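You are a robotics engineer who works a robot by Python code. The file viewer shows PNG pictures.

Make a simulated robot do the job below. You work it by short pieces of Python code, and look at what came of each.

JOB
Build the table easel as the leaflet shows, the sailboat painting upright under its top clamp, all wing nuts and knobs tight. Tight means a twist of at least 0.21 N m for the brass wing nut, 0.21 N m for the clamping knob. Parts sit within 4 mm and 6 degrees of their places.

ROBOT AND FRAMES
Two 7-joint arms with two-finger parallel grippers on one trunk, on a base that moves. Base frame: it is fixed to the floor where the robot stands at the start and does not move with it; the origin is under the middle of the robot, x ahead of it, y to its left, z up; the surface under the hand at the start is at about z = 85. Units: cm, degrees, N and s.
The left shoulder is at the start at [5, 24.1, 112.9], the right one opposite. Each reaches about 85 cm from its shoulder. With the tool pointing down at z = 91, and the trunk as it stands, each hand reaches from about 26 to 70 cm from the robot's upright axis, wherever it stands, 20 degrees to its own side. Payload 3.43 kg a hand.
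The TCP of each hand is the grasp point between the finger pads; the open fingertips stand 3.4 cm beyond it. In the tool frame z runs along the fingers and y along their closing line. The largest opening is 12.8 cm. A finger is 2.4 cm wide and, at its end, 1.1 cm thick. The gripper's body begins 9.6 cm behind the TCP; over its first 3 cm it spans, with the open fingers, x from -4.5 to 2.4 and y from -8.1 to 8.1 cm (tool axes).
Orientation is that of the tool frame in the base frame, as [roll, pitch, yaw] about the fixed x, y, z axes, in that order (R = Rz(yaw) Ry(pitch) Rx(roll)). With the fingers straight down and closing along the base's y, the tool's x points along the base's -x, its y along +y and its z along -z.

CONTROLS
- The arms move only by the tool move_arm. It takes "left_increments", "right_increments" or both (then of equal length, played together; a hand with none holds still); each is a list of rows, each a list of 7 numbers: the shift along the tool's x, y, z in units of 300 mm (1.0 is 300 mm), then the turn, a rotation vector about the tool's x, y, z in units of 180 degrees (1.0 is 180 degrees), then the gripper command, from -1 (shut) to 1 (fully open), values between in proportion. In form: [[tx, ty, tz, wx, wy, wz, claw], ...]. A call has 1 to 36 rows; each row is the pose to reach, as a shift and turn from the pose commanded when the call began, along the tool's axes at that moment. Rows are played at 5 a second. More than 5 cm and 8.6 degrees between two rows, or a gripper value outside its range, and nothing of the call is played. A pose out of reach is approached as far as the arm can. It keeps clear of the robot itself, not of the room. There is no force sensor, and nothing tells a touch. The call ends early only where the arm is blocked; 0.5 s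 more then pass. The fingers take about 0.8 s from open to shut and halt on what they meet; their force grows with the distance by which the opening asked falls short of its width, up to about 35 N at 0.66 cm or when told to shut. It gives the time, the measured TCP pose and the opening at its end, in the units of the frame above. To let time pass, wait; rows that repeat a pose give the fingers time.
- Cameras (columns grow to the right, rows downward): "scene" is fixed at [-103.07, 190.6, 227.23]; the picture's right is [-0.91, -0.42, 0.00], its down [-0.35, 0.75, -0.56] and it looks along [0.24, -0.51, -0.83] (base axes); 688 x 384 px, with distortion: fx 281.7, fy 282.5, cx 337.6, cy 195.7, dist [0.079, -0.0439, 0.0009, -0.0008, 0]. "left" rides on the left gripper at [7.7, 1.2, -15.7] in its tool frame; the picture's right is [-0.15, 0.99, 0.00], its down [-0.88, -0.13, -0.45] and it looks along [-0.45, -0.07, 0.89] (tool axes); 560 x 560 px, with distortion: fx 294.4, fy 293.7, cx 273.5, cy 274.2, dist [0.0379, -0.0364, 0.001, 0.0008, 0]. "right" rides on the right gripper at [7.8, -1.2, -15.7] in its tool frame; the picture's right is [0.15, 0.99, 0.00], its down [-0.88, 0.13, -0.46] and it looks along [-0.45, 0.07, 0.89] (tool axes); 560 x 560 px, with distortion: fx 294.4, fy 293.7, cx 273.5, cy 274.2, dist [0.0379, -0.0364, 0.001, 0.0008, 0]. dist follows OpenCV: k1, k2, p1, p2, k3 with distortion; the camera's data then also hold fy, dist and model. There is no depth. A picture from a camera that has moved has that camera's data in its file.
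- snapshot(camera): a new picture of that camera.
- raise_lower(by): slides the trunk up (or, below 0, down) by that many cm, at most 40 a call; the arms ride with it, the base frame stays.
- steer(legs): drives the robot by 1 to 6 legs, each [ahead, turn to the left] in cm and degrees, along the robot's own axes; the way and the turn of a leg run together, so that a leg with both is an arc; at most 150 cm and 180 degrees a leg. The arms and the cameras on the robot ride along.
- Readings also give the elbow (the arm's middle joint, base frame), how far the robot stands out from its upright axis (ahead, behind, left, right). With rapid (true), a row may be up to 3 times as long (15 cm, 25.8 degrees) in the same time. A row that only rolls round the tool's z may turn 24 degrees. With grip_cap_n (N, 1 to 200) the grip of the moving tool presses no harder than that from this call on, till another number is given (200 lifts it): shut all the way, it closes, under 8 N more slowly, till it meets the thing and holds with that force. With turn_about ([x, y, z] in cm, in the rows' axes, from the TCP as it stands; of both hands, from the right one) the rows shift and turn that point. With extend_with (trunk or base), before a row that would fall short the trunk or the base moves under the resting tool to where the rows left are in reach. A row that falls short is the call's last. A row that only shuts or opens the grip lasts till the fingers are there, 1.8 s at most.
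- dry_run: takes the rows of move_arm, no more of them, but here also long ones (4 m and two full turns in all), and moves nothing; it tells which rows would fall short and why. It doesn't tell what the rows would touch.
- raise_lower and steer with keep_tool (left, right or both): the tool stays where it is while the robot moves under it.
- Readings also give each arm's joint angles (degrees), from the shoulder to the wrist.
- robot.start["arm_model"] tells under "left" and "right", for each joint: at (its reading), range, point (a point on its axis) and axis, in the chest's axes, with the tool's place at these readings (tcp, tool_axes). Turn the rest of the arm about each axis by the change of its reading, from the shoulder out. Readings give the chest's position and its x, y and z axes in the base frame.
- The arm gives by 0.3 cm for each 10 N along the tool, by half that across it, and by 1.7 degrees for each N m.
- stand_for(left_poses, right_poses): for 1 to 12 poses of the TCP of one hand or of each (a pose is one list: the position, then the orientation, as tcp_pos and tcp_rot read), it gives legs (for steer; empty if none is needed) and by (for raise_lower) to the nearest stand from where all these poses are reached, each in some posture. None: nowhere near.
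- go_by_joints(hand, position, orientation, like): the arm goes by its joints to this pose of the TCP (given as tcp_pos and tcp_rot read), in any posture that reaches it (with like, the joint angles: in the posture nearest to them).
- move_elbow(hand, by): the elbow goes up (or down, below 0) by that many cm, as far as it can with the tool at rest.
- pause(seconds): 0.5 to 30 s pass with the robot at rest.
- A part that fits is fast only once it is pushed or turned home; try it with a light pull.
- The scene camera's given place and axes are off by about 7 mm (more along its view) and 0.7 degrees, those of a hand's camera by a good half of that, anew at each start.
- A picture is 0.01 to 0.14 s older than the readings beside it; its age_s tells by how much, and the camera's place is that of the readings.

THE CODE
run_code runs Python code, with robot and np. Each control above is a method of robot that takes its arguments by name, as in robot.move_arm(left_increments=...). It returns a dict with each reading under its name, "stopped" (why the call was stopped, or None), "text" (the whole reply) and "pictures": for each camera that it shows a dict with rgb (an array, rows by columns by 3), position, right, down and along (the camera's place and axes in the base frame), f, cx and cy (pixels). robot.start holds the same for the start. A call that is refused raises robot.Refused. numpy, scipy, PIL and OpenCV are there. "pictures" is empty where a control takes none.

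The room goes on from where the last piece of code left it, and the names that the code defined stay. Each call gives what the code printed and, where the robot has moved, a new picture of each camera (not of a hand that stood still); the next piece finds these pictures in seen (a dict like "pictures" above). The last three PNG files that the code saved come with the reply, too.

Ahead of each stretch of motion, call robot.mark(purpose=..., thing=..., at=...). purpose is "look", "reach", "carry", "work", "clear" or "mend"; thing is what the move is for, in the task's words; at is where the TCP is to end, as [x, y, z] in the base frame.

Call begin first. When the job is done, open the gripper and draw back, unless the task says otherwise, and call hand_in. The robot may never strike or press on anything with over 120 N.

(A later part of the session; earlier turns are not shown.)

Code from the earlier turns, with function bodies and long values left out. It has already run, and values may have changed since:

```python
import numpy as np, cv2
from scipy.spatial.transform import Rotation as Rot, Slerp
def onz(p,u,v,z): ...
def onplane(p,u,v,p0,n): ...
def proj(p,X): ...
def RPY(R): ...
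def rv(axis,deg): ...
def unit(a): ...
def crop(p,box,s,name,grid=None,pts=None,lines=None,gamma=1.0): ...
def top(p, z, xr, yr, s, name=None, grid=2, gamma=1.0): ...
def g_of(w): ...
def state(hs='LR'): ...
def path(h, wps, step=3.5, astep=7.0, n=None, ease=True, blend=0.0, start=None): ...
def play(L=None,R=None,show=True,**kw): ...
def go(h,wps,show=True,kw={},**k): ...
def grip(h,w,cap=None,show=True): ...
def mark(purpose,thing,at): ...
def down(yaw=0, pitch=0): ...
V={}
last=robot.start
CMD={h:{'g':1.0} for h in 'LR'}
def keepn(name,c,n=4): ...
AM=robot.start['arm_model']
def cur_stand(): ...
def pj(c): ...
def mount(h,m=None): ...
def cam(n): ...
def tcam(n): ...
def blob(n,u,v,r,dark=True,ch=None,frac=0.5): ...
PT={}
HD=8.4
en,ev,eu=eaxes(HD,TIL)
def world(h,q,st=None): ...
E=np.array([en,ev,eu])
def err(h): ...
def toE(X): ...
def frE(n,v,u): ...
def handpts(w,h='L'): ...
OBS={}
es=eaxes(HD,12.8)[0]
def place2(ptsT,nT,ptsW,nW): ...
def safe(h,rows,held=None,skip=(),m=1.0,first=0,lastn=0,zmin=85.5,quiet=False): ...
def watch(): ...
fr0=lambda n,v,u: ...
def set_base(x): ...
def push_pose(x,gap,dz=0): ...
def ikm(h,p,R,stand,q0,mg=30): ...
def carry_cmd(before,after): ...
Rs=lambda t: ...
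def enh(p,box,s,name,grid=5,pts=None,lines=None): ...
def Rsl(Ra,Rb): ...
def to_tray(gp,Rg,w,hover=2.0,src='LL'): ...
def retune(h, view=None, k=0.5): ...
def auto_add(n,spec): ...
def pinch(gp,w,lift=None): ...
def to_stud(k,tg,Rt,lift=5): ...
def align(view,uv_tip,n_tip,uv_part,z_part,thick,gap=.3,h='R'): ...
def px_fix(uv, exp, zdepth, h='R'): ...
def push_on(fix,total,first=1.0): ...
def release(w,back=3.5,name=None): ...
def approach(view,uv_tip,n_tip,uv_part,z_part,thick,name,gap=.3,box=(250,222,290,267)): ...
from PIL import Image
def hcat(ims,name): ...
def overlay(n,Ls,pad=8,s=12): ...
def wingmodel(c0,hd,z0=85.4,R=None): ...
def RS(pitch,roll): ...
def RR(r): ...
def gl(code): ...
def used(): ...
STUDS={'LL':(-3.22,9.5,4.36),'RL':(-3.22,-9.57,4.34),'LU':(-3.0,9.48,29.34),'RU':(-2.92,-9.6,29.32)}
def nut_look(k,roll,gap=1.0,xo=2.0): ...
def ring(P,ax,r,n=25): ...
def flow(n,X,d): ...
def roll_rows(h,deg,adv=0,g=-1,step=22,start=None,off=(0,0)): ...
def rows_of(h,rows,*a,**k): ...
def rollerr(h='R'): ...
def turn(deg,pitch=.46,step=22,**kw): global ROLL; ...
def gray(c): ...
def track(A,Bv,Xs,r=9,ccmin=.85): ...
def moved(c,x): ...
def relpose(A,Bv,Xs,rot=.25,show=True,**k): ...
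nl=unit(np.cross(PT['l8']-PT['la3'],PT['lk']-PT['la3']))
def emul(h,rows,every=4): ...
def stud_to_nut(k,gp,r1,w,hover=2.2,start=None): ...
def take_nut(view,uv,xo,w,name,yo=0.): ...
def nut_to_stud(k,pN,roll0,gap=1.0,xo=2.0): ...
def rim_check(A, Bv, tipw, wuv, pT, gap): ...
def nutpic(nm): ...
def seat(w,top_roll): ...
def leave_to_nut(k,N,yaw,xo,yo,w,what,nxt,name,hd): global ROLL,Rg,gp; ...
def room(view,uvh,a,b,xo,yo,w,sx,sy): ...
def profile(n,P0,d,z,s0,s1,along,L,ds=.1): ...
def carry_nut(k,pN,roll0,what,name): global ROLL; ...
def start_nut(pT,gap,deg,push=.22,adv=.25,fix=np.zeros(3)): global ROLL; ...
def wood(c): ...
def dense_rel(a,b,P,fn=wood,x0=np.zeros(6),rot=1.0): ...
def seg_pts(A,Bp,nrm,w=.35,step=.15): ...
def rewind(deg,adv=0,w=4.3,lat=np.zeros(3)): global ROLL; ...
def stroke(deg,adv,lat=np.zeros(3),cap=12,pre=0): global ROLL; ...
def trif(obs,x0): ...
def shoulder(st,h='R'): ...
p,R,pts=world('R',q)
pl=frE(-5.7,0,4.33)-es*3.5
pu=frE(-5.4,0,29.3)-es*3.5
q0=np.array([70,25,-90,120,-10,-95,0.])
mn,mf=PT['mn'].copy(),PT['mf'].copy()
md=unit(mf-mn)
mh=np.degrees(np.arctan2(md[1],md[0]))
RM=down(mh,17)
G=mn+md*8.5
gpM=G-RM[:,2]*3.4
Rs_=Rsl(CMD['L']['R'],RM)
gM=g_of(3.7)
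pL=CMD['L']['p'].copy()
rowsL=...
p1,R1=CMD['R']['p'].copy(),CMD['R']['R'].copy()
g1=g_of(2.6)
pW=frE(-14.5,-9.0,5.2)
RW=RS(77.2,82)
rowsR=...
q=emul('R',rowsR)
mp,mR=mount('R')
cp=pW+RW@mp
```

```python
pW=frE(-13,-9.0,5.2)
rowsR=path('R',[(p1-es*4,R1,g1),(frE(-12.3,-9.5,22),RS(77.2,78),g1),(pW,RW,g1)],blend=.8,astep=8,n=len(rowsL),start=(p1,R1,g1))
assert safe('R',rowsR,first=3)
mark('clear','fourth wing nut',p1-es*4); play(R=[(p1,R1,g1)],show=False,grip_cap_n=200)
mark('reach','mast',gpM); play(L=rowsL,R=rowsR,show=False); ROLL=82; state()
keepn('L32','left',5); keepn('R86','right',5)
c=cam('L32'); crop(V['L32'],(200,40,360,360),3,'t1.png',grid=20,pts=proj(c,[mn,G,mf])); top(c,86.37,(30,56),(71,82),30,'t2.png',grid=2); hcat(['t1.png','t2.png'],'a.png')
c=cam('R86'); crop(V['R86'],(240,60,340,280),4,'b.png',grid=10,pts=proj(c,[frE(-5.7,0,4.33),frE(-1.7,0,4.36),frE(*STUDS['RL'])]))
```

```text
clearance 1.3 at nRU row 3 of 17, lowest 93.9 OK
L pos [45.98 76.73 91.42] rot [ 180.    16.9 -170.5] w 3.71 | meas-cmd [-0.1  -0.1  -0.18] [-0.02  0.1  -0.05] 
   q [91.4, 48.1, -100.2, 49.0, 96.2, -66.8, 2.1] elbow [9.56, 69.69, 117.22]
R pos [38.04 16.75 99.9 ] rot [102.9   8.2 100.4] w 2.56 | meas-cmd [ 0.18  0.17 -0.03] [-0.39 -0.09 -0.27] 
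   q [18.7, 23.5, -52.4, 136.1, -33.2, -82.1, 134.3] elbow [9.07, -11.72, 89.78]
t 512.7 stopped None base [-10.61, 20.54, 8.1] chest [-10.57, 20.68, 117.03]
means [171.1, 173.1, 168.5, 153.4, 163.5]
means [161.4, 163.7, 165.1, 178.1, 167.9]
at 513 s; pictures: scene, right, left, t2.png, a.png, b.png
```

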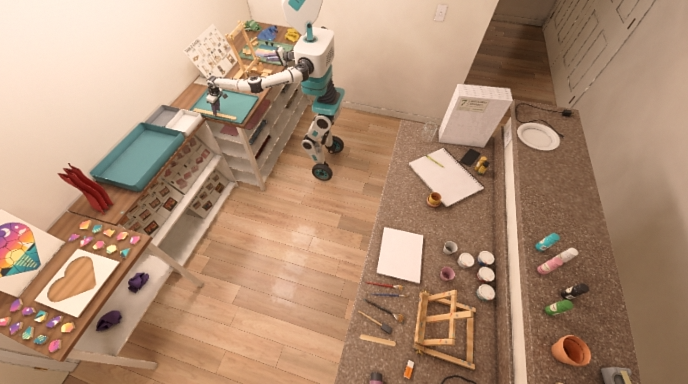

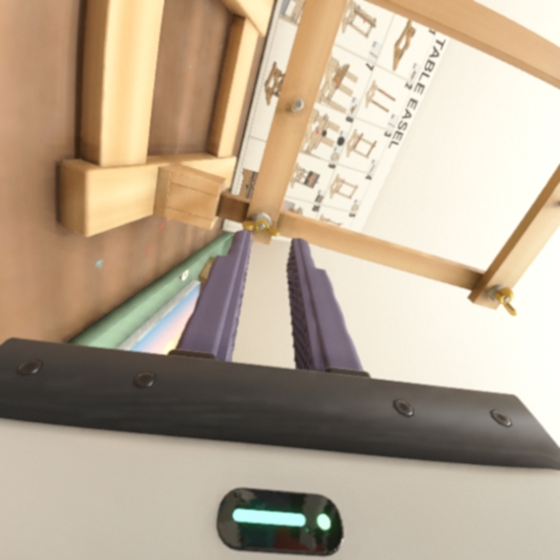

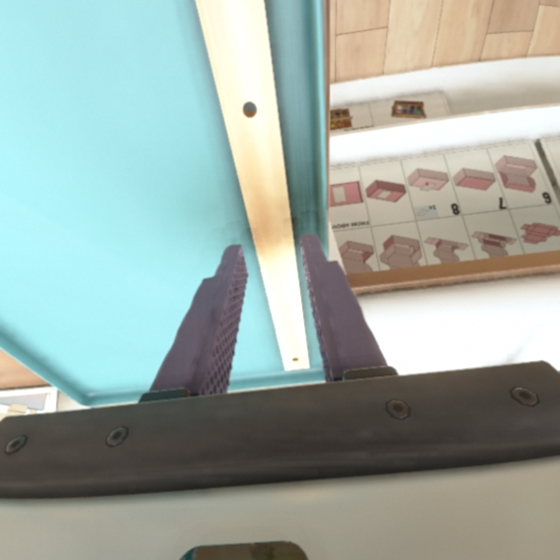

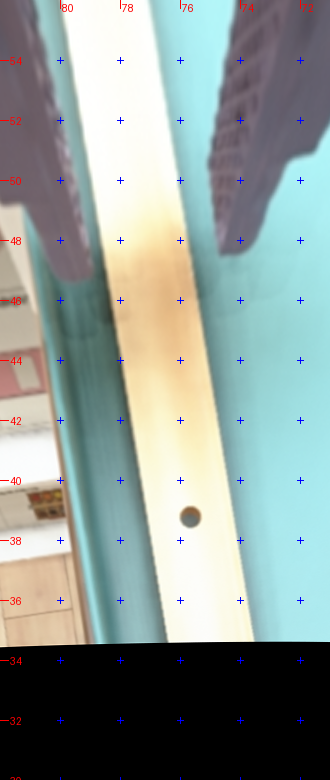

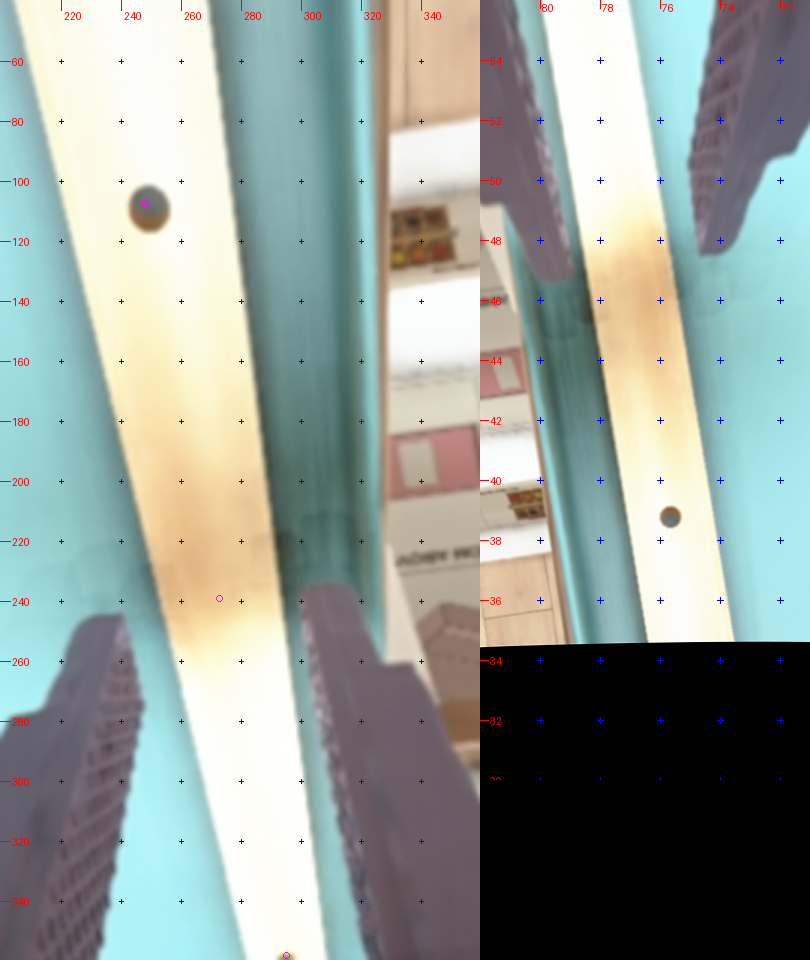

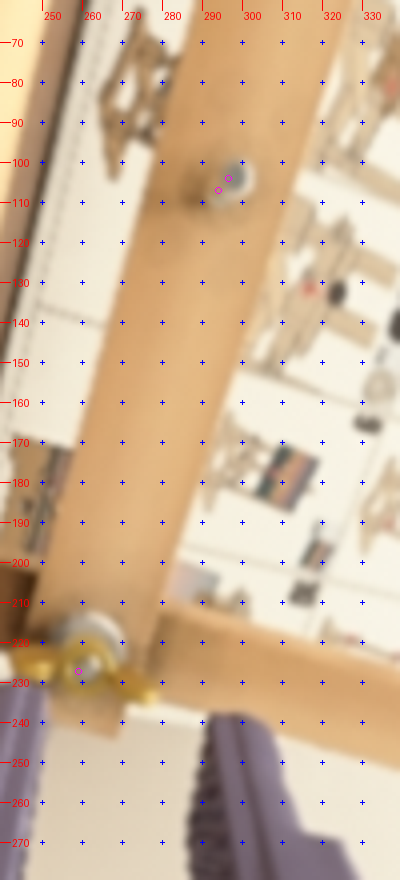

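```python
c=cam('L32'); h1=onz(c,*blob('L32',249.5,109,9),86.37); print(h1,mn)
off=c['tp']-CMD['L']['p']; print(off)
lat=np.array([-md[1],md[0],0]); sh=lat*((h1-mn)@lat)
gp=gpM+sh-off*np.array([1,1,.8])-lat*.08
go('L',[(gp+[0,0,1.1],None,gM),(gp,None,gM)],n=4,show=False); print(err('L'))
grip('L',0)
keepn('L33','left',5)
c=cam('L33'); enh(V['L33'],(225,65,275,115),12,'t1.png'); enh(V['L33'],(275,345,325,395),12,'t2.png'); hcat(['t1.png','t2.png'],'a.png'); print(proj(c,[h1,mf+sh]))
```

```text
[38.76 75.64 86.37] [38.68 75.59 86.36]
[-0.07 -0.04 -0.08]
(array([ 0.05, -0.08, -0.08]), array([ 0.01, -0.1 , -0.05]))
L pos [46.2  76.77 89.08] rot [-180.    17.1 -170.5] w 2.67 | meas-cmd [ 0.05 -0.06 -0.09] [ 0.02 -0.1  -0.05] 
   q [88.3, 47.2, -99.6, 47.4, 96.1, -64.3, 1.4] elbow [10.29, 69.45, 116.18]
t 514.7 stopped None base [-10.61, 20.54, 8.1] chest [-10.57, 20.68, 117.03]
means [152.3, 154.7, 170.4, 153.8, 147.9]
[[247.75 120.62]
 [297.45 377.44]]
at 515 s; pictures: scene, left, t1.png, t2.png, a.png
```

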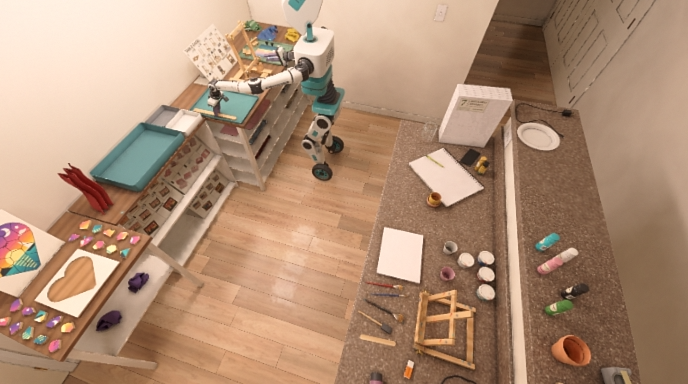

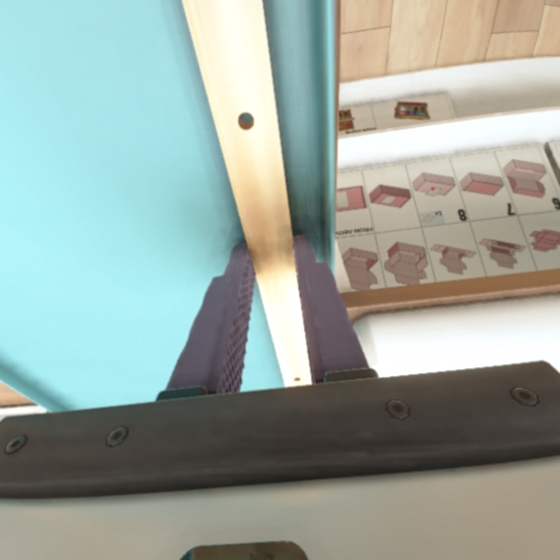

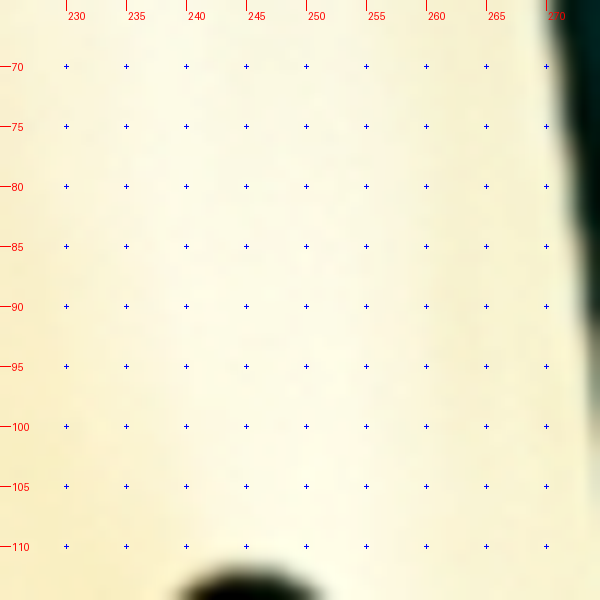

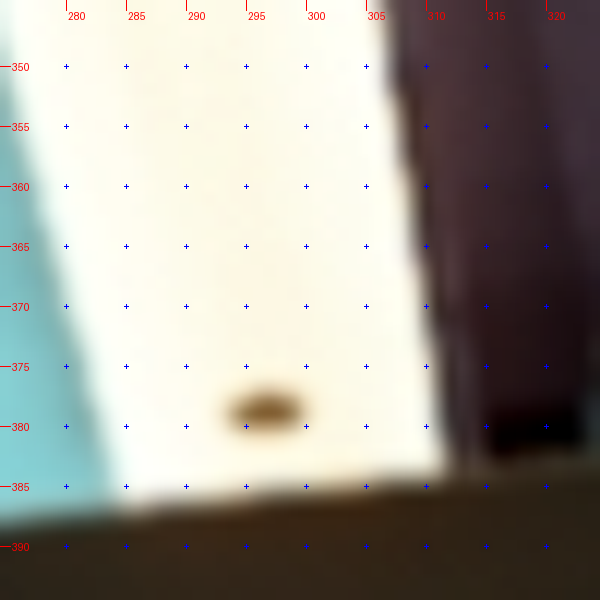

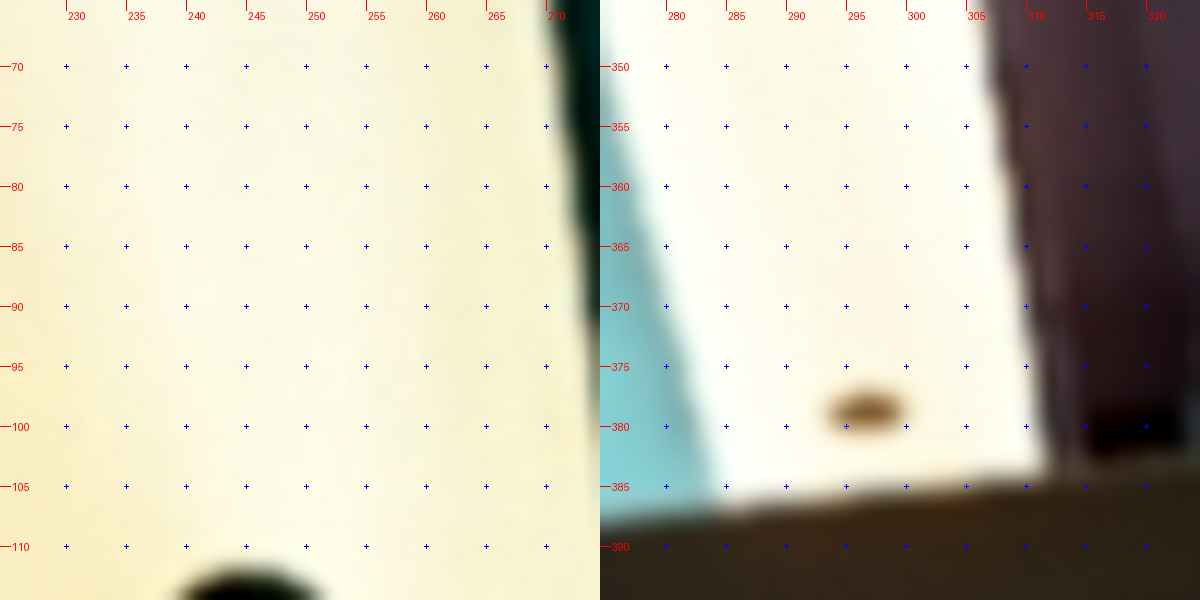

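```python
c=cam('L33'); uvT=blob('L33',246,120.5,11); uvB=blob('L33',296.7,378.8,5); print(uvT,uvB)
hT_,hB_=onz(c,*uvT,86.37),onz(c,*uvB,86.37); print(hT_,hB_,np.linalg.norm(hT_-hB_))
toT=lambda c,X:c['tR'].T@(X-c['tp'])
mT,mB=toT(c,hT_),toT(c,hB_); mN=c['tR'].T@np.array([0,0,-1.]); mU=unit(mT-mB); mB=mT-mU*25; print(mT,mB,mN)
mV=np.cross(mN,mU)
heldM=np.array([mT+mU*a+mV*b+mN*d for a in np.arange(-27.5,6.6,1) for b in(-1.4,1.4) for d in(0,1)])
# studs now
cR=cam('R86'); tipB=onplane(cR,298.2,103.7,frE(-5.6,0,0),en); print('lower tip',toE(tipB))
tipT=frE(-5.35,-.1,29.33)
def mast_pose(gT,gB,dv=0.,du=0.):
    # back-face holes gT/gB before the tips
    return place2([mT+mN,mB+mN],mN,[tipT-es*gT+ev*dv+eu*du,tipB-es*gB+ev*dv+eu*du],es)
pM,RMp=mast_pose(1.5,1.5,dv=2.6); print(pM,RPY(RMp),toE(pM))
for sgn in (1,-1):
    p0=CMD['L']['p']; Rr=lambda pit,r:down(HD,pit)@rv([0,0,1],sgn*r)
    rowsL=path('L',[(p0+[0,0,6],None,None),([42,70,106],Rr(28,45),None),([38,58,114],Rr(48,115),None),([36,45,116],Rr(58,168),None),(pM-es*4+ev*3,RMp,None),(pM,RMp,None)],blend=.8,astep=8)
    print(sgn,len(rowsL),safe('L',rowsL,held=heldM,first=2)); emul('L',rowsL)
```

```text
(245.43, 120.72) (296.81, 378.86)
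[38.76 75.54 86.37] [63.62 79.73 86.37] 25.205215189852172
[ 7.99 -0.03  0.45] [-15.91   0.01   7.78] [ 0.29 -0.    0.96]
lower tip [-5.6   0.06  4.42]
[ 41.74  28.85 115.82] [-179.11  -60.36    7.97] [-10.7    2.53  21.93]
clearance 1.6 at stuC row 30 of 31, lowest 91.0 OK
1 31 True
[46.2 76.8 90.9] [  90.   48. -100.   49.   96.  -66.    2.] 0.0 elbow [ 10.  70. 117.]
[ 44.3  73.7 100.1] [102.  57. -99.  70.  89. -71.  -5.] 0.0 elbow [  6.  72. 120.]
[ 41.7  69.1 106.6] [109.  64. -98.  90.  84. -74. -23.] 0.0 elbow [  2.  74. 122.]
[ 40.   63.9 110.1] [114.  67. -98. 107.  75. -74. -37.] 0.0 elbow [ -0.  74. 122.]
[ 38.3  58.7 113.5] [118.  68. -97. 119.  70. -73. -56.] 0.0 elbow [ -1.  75. 123.]
[ 37.   51.6 115. ] [121.  60. -98. 128.  63. -78. -69.] 0.0 elbow [  2.  73. 126.]
[ 36.2  43.3 116.1] [ 125.   46. -100.  132.   59.  -83.  -79.] 0.0 elbow [  7.  69. 130.]
[ 38.8  30.7 116.4] [124.  19. -99. 119.  60. -88. -77.] 0.0 elbow [ 15.  57. 134.]
[ 41.7  28.9 115.8] [ 122.   14. -101.  111.   58.  -85.  -79.] 0.0 elbow [ 16.  55. 133.]
clearance 1.6 at stuC row 30 of 31, lowest 91.0 OK
left hand would fall short: row 21, 22, 23, 24, 25, 26, 27, 28, 29, 30, 31 (row 21: joint 6, 7 at its end (1 is at the shoulder); short by 1.1 cm and 4.0 degrees; another posture of the arm reaches the last pose; with extend_with the robot looks for a place from which the rows are in reach)
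-1 31 False
[46.2 76.8 90.9] [  90.   48. -100.   49.   96.  -66.    2.] 0.0 elbow [ 10.  70. 117.]
[ 44.2  73.7 100.2] [101.  57. -99.  69.  92. -71.  34.] 0.0 elbow [  5.  73. 120.]
[ 41.6  68.9 106.7] [108.  65. -96.  90.  86. -73.  77.] 0.0 elbow [  1.  74. 122.]
[ 39.9  63.8 110.1] [111.  70. -94. 105.  81. -71. 119.] 0.0 elbow [ -1.  75. 121.]
[ 38.2  58.6 113.5] [112.  69. -91. 119.  70. -74. 164.] 0.0 elbow [ -1.  75. 122.]
[ 37.   51.5 115. ] [  52.   28.  -14.  128.   31. -115.  172.] 1.43 elbow [ 12.  62. 102.]
[ 36.2  43.2 116.1] [  43.  -23.  -10.  133.  -29. -115.  160.] 1.47 elbow [13. 36. 97.]
[ 38.8  30.7 116.4] [  42.  -23.  -21.  128.  -27. -114.  172.] 8.12 elbow [13. 35. 97.]
[ 41.7  28.9 115.8] [  41.  -23.  -20.  123.  -24. -107.  172.] 9.52 elbow [13. 35. 97.]
at 515 s; pictures: scene
```

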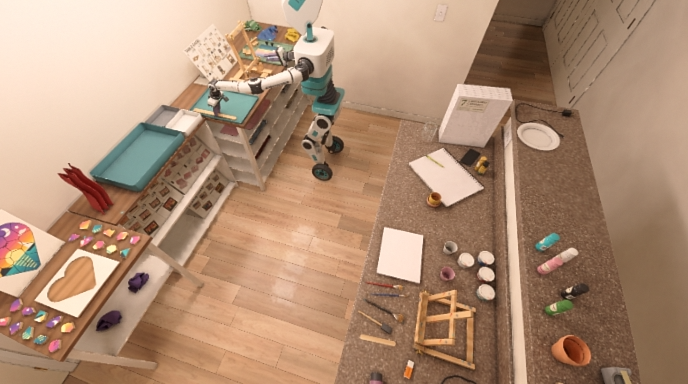

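```python
sgn=1; p0=CMD['L']['p']; Rr=lambda pit,r:down(HD,pit)@rv([0,0,1],sgn*r)
rowsL=path('L',[(p0+[0,0,6],None,None),([42,70,106],Rr(28,45),None),([38,58,114],Rr(48,115),None),([36,45,116],Rr(58,168),None),(pM-es*4+ev*3,RMp,None),(pM,RMp,None)],blend=.8,astep=8)
Wr=CMD['R']['p']+handpts(2.6,'R')@CMD['R']['R'].T
from scipy.spatial import cKDTree
kd=cKDTree(Wr); print('to right hand',min(kd.query(p+np.vstack([heldM,handpts(2.7,'L')])@R.T)[0].min() for p,R,g in rowsL))
if safe('L',rowsL,held=heldM,first=2,lastn=3,m=2.5) and safe('L',rowsL,held=heldM,first=2):
    mark('carry','mast onto the central studs',pM)
    play(L=rowsL,show=False); state('L')
    keepn('L34','left',5); keepn('R87','right',5)
    c=cam('L34'); print(blob('L34',245.4,120.7,11))
    enh(V['L34'],(220,85,320,165),9,'a.png',pts=proj(c,[tipT,c['tp']+c['tR']@mT]))
    cR=cam('R87'); enh(V['R87'],(275,40,335,125),10,'b.png',pts=proj(cR,[tipB,c['tp']+c['tR']@mB]))
```

```text
to right hand 7.510880623477528
clearance 4.2 at nLL row 19 of 31, lowest 91.0 OK
clearance 1.6 at stuC row 30 of 31, lowest 91.0 OK
L pos [ 41.61  28.73 115.78] rot [-179.5  -60.2    8.1] w 2.67 | meas-cmd [-0.13 -0.12 -0.04] [-0.21  0.13 -0.21] 
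   q [123.5, 14.7, -102.1, 111.7, 58.9, -83.9, -78.3] elbow [15.64, 54.77, 133.51]
t 521.9 stopped None base [-10.61, 20.54, 8.1] chest [-10.58, 20.69, 117.0]
means [182.3, 165.4, 174.0, 189.6, 168.9]
means [164.7, 145.1, 157.5, 158.6, 152.8]
(244.58, 124.55)
at 522 s; pictures: scene, left, a.png, b.png
```

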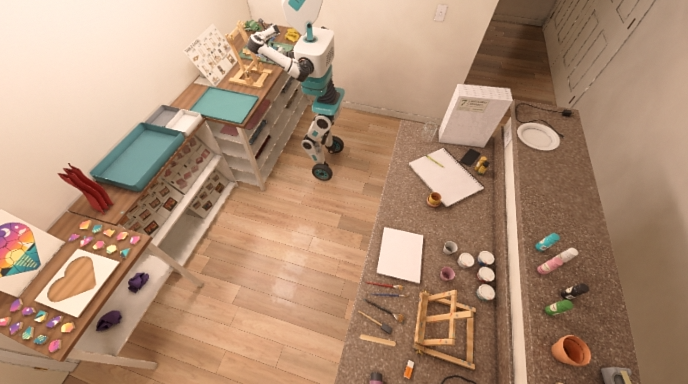

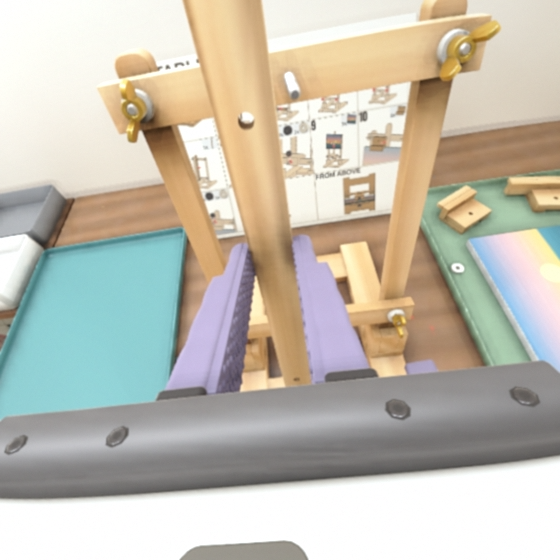

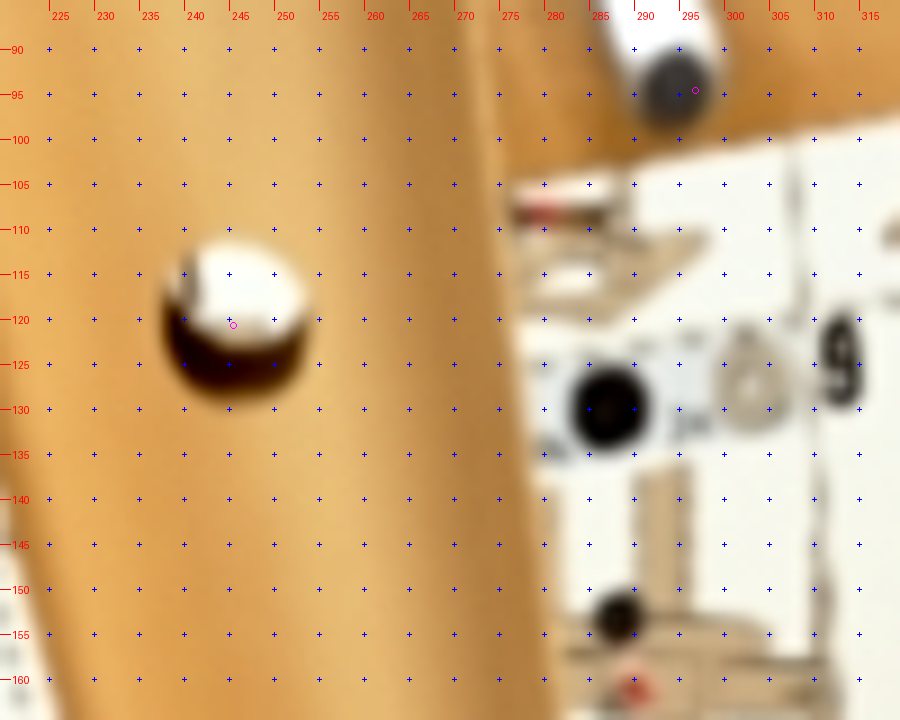

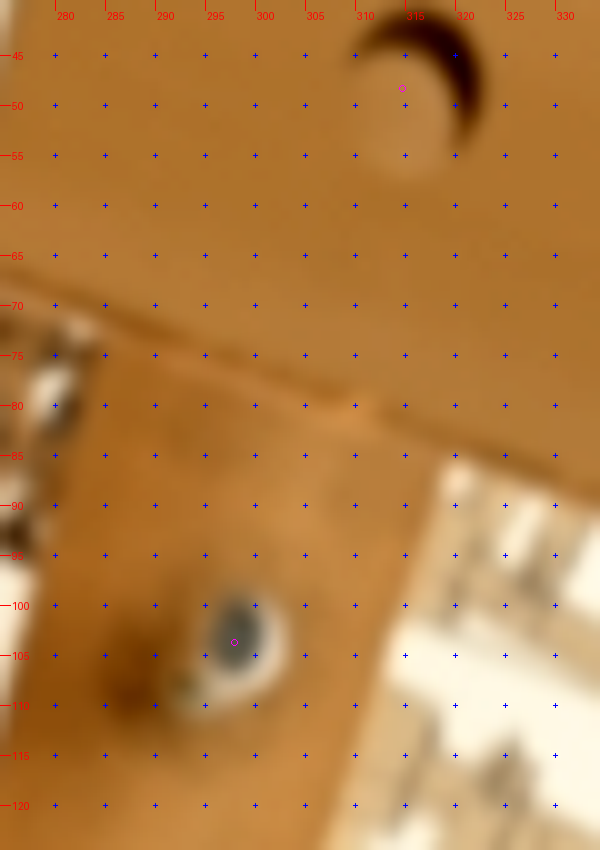

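```python
c=cam('L34'); cR=cam('R87')
tipT=onplane(c,294.7,94.8,frE(-5.35,0,0),en); tipB=onplane(cR,298.2,103.2,frE(-5.6,0,0),en)
hTw=c['tp']+c['tR']@mT; hBw0=c['tp']+c['tR']@mB; hBw=onplane(cR,316.2,49.0,hBw0,en)
print('tips',toE(tipT),toE(tipB),np.linalg.norm(tipT-tipB),'holes',toE(hTw),toE(hBw),toE(hBw0),np.linalg.norm(hTw-hBw))
def realign(h,srcT,srcB,nsrc,dstT,dstB,w=.5):
    # rigid move of the commanded pose that takes two points (and a normal) to their aims; w: weight of the second point
    def F(a,n): a=unit(a); y=unit(np.cross(n,a)); return np.array([a,y,np.cross(a,y)]).T
    Rw=F(dstT-dstB,es)@F(srcT-srcB,nsrc).T; s=srcT*(1-w)+srcB*w; d=dstT*(1-w)+dstB*w
    print('turn',np.degrees(E@Rot.from_matrix(Rw).as_rotvec()),'shift',E@(d-s)); return d+Rw@(CMD[h]['p']-s),Rw@CMD[h]['R']
nW=c['tR']@mN
pA,RA=realign('L',hTw+nW,hBw+nW,nW,tipT-es*.35,tipB-es*.5)
p0=CMD['L']['p'].copy()
rowsL=path('L',[(pA-es*.35,RA,None),(pA,RA,None)],n=5)
if safe('L',rowsL,held=heldM,skip=('stuC','stlC')):
    play(L=rowsL,show=False); print(err('L'))
    keepn('L35','left',5); keepn('R88','right',5)
    t=tcam('L35'); exT=proj(t,[mT+mN*1.35])[0]; print(exT)
    enh(V['L35'],(230,100,262,135),22,'a.png',pts=[exT]); enh(V['R88'],(284,82,316,117),22,'b.png',pts=proj(cR,[tipB,tipB-es*.5,tipB-es*1.5]))
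```

```text
tips [-5.35  0.   29.34] [-5.6   0.09  4.43] 24.90950185659321 holes [-7.91  2.49 29.33] [-8.23  2.59  4.41] [-8.23  2.59  4.33] 24.918113859575563
turn [-0.01  0.19  0.24] shift [ 1.17 -2.49  0.03]
clearance 3.4 at cbu row 4 of 5, lowest 95.3 OK
(array([ 0.07,  0.05, -0.08]), array([-0.08, -0.02, -0.48]))
means [184.4, 181.3, 168.6, 184.9, 182.8]
means [156.7, 166.9, 159.4, 157.8, 150.3]
[246.18 111.76]
at 523 s; pictures: scene, left, a.png, b.png
```

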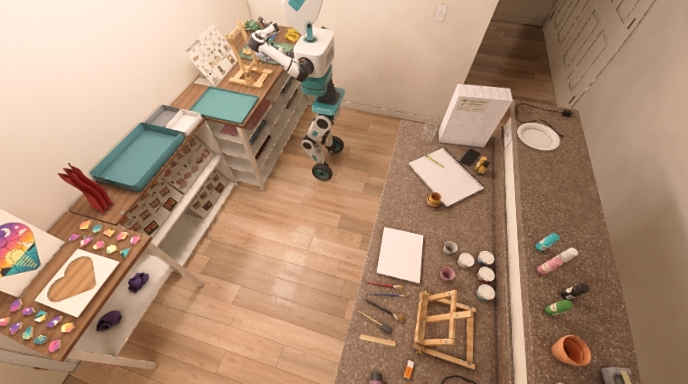

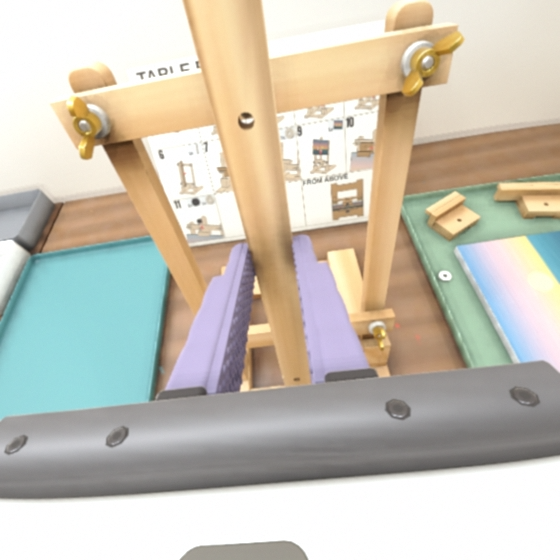

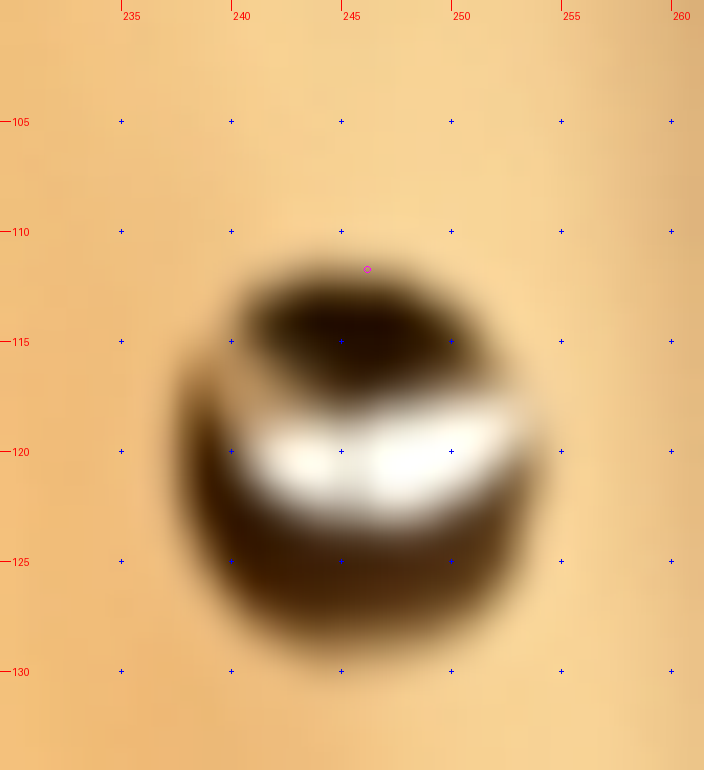

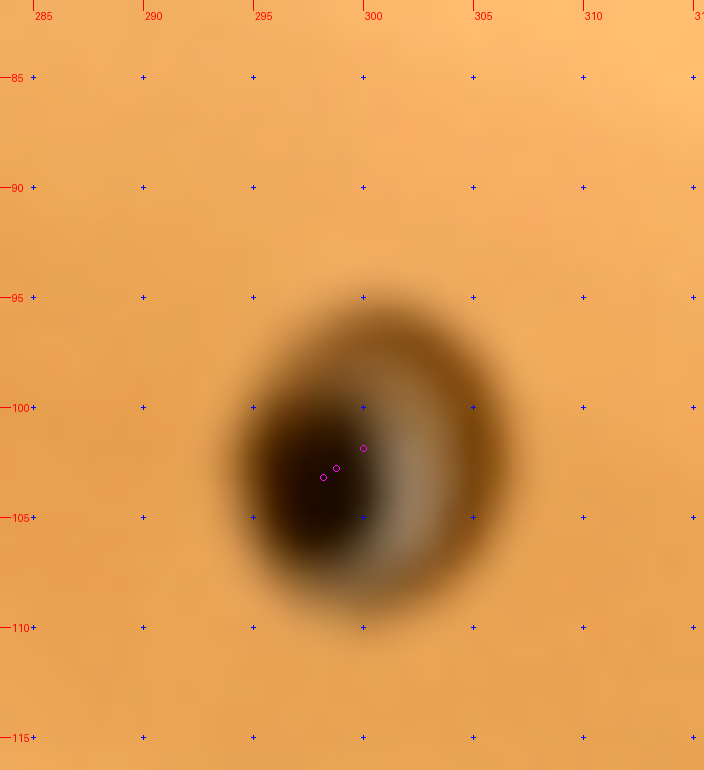

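```python
p1,R1=CMD['L']['p']-eu*.04,CMD['L']['R'].copy()
mark('work','slide the mast onto the central studs',p1+es*4.4)
play(L=[(p1+es*s,R1,-1) for s in (.1,.45,.85,1.3)],show=False); print(err('L'))
keepn('L36','left',4); keepn('R89','right',4)
t=tcam('L36'); enh(V['L36'],(230,100,262,135),18,'t1.png',pts=proj(t,[mT+mN*.05])); enh(V['R89'],(284,82,316,117),18,'t2.png',pts=proj(cR,[tipB])); hcat(['t1.png','t2.png'],'a.png')
```

```text
(array([-0.15,  0.03, -0.04]), array([-0.14, -0.12, -0.48]))
means [180.4, 168.9, 180.3, 177.1]
means [152.1, 158.5, 161.2, 157.9]
at 524 s; pictures: scene, left, t1.png, t2.png, a.png
```

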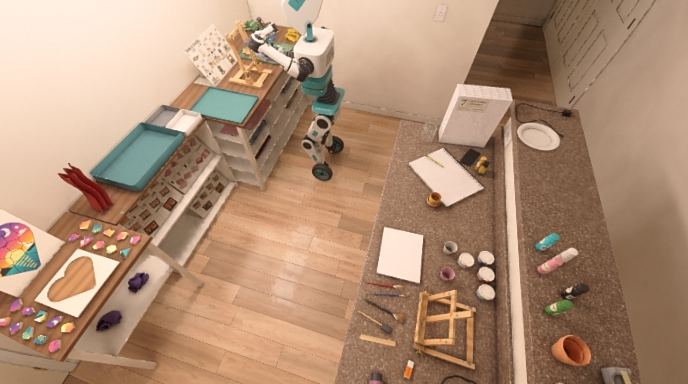

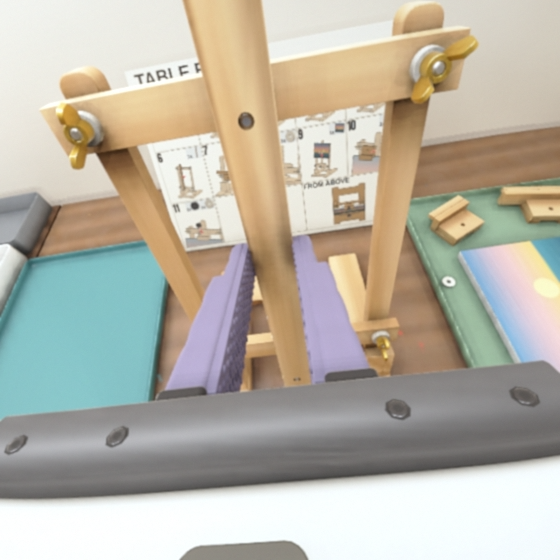

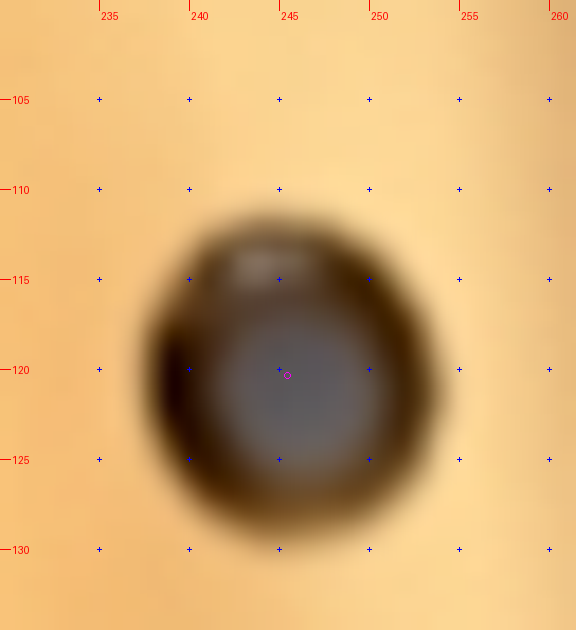

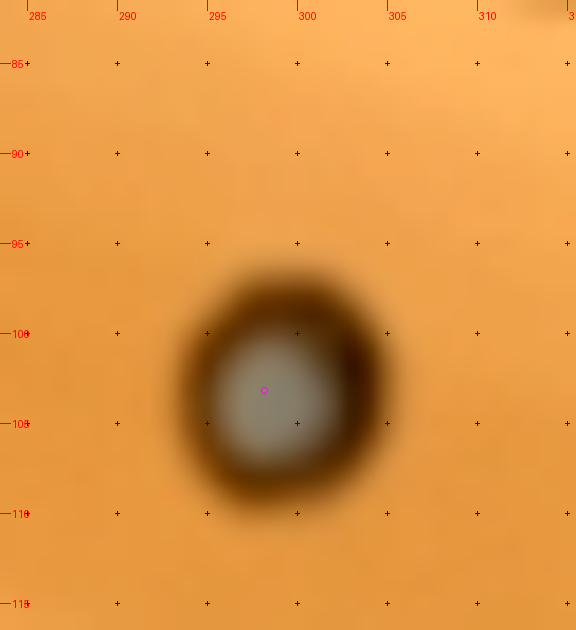

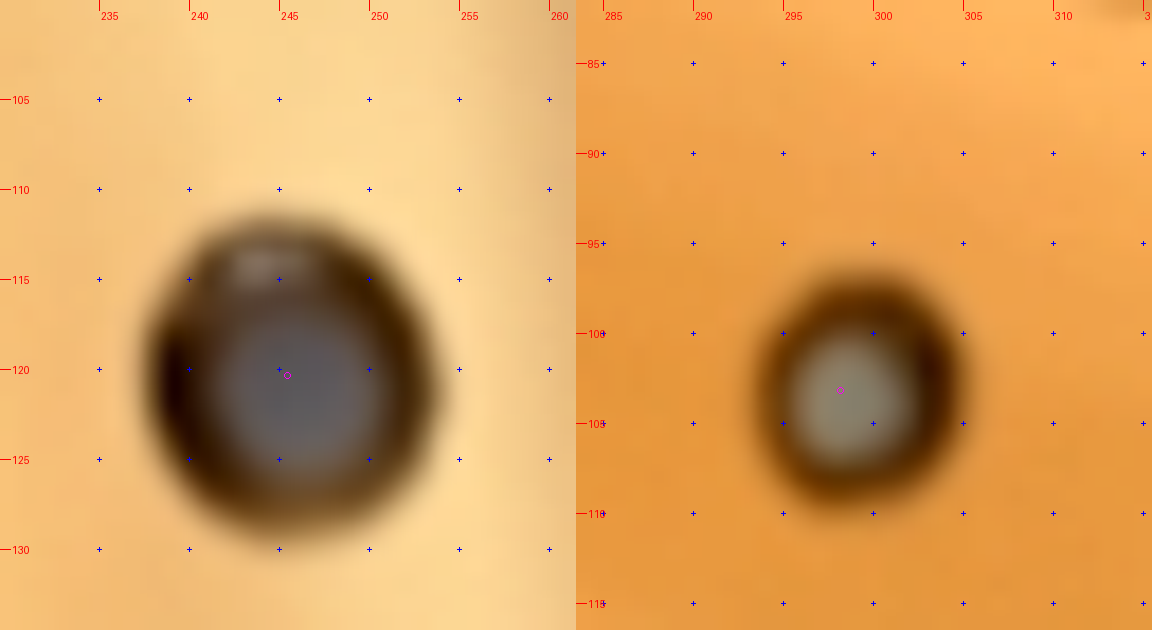

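```python
p1=CMD['L']['p']-eu*.02
play(L=[(p1+es*s,R1,-1) for s in (.4,1.0,1.7,2.3,2.75,3.0,3.15)],show=False); print(err('L'))
keepn('L37','left',4); keepn('R90','right',4)
c=cam('L37'); t=tcam('L37'); enh(V['L37'],(225,100,270,165),12,'t1.png',pts=proj(t,[mT-mN*s for s in (2,2.5,3)])); enh(V['R90'],(270,75,325,140),12,'t2.png',pts=proj(cR,[tipB,tipB+es*3,tipB+es*4])); hcat(['t1.png','t2.png'],'a.png')
print(toE(c['tp']+c['tR']@mT),toE(c['tp']+c['tR']@mB))
```

```text
(array([-0.21, -0.07, -0.07]), array([-0.08,  0.08, -0.48]))
means [173.6, 169.3, 189.7, 188.2]
means [157.0, 149.5, 160.0, 144.7]
[-2.3  -0.02 29.28] [-2.69  0.11  4.28]
at 526 s; pictures: scene, left, t1.png, t2.png, a.png
```

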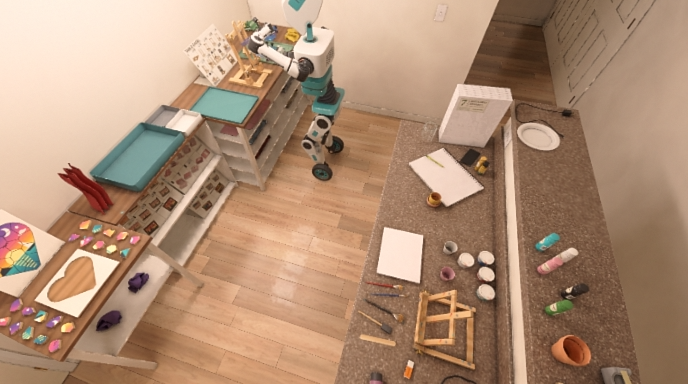

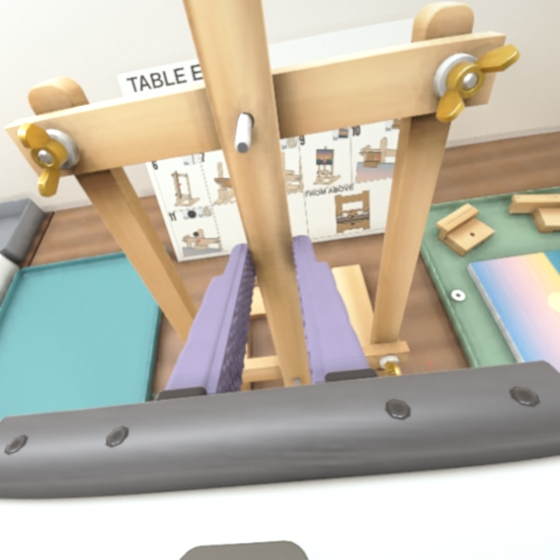

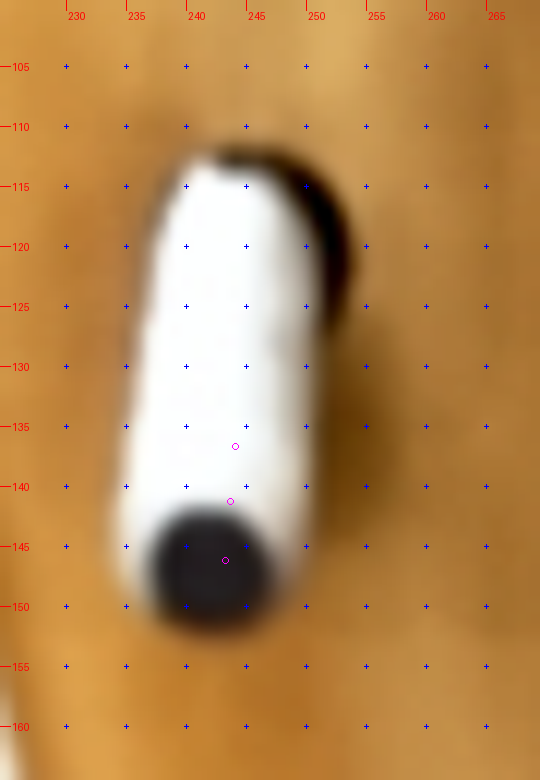

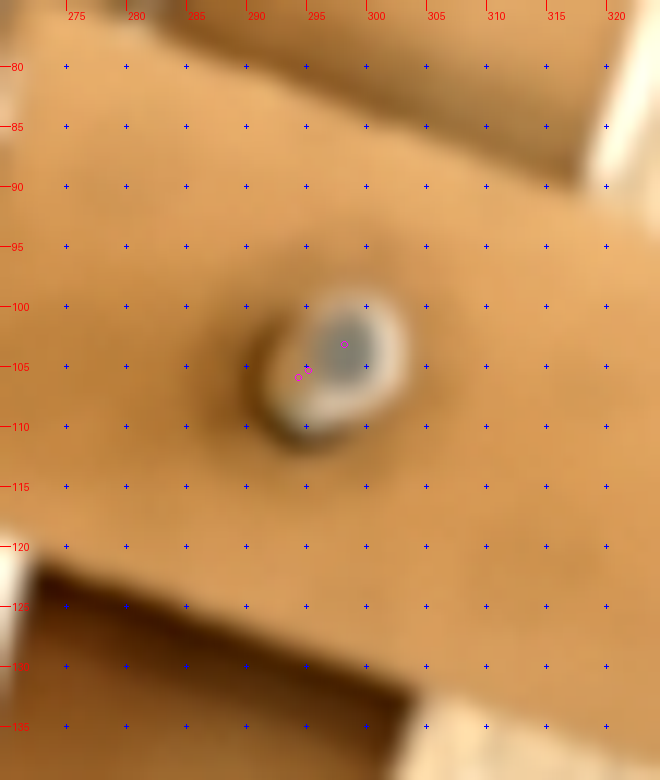

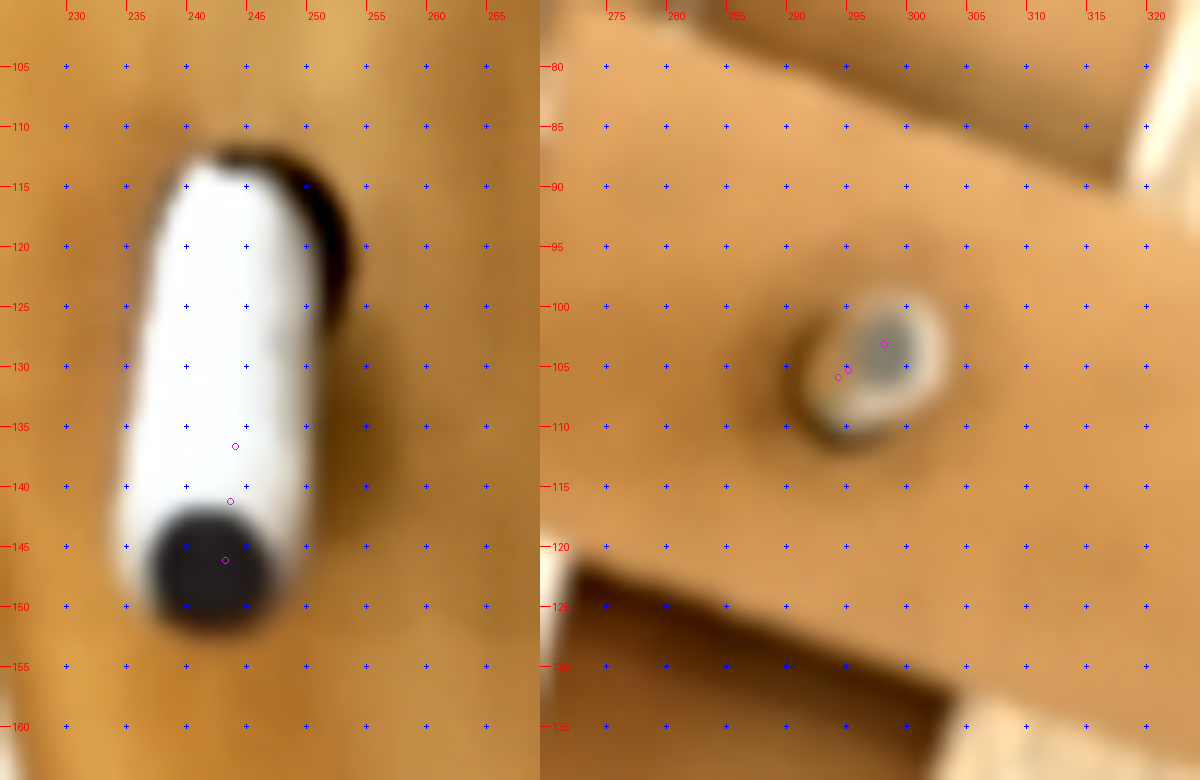

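```python
keepn('R91','right',2)
enh(V['R85'],(0,160,90,340),6,'t1.png',grid=10); enh(V['L34'],(425,160,560,260),7,'t2.png',grid=10); hcat(['t1.png','t2.png'],'a.png')
c=cam('R2d'); crop(V['R2d'],(150,250,420,400),6,'b.png',grid=10)
# leaflet, rectified from the best views
def leafview(n,s=34):
    c=cam(n); ax=unit(PT['lk']-PT['la3']); ax=unit(ax-[0,0,ax[2]]); upv=unit(np.cross(nl,ax)); upv*=np.sign(upv[2]); o=PT['lcR']
    a=np.arange(44,-1,-1/s); b=np.arange(31,0,-1/s); A,Bq=np.meshgrid(a,b); X=o+A[...,None]*ax+Bq[...,None]*upv; X=X-((X-PT['l8'])@nl)[...,None]*nl
    uv=proj(c,X.reshape(-1,3)).reshape(*A.shape,2).astype(np.float32); return cv2.remap(c['rgb'],uv[...,0],uv[...,1],cv2.INTER_CUBIC)
Image.fromarray(leafview('leaf1')).save('c.png')
```

```text
means [158.9, 154.5]
at 526 s; pictures: a.png, b.png, c.png
```

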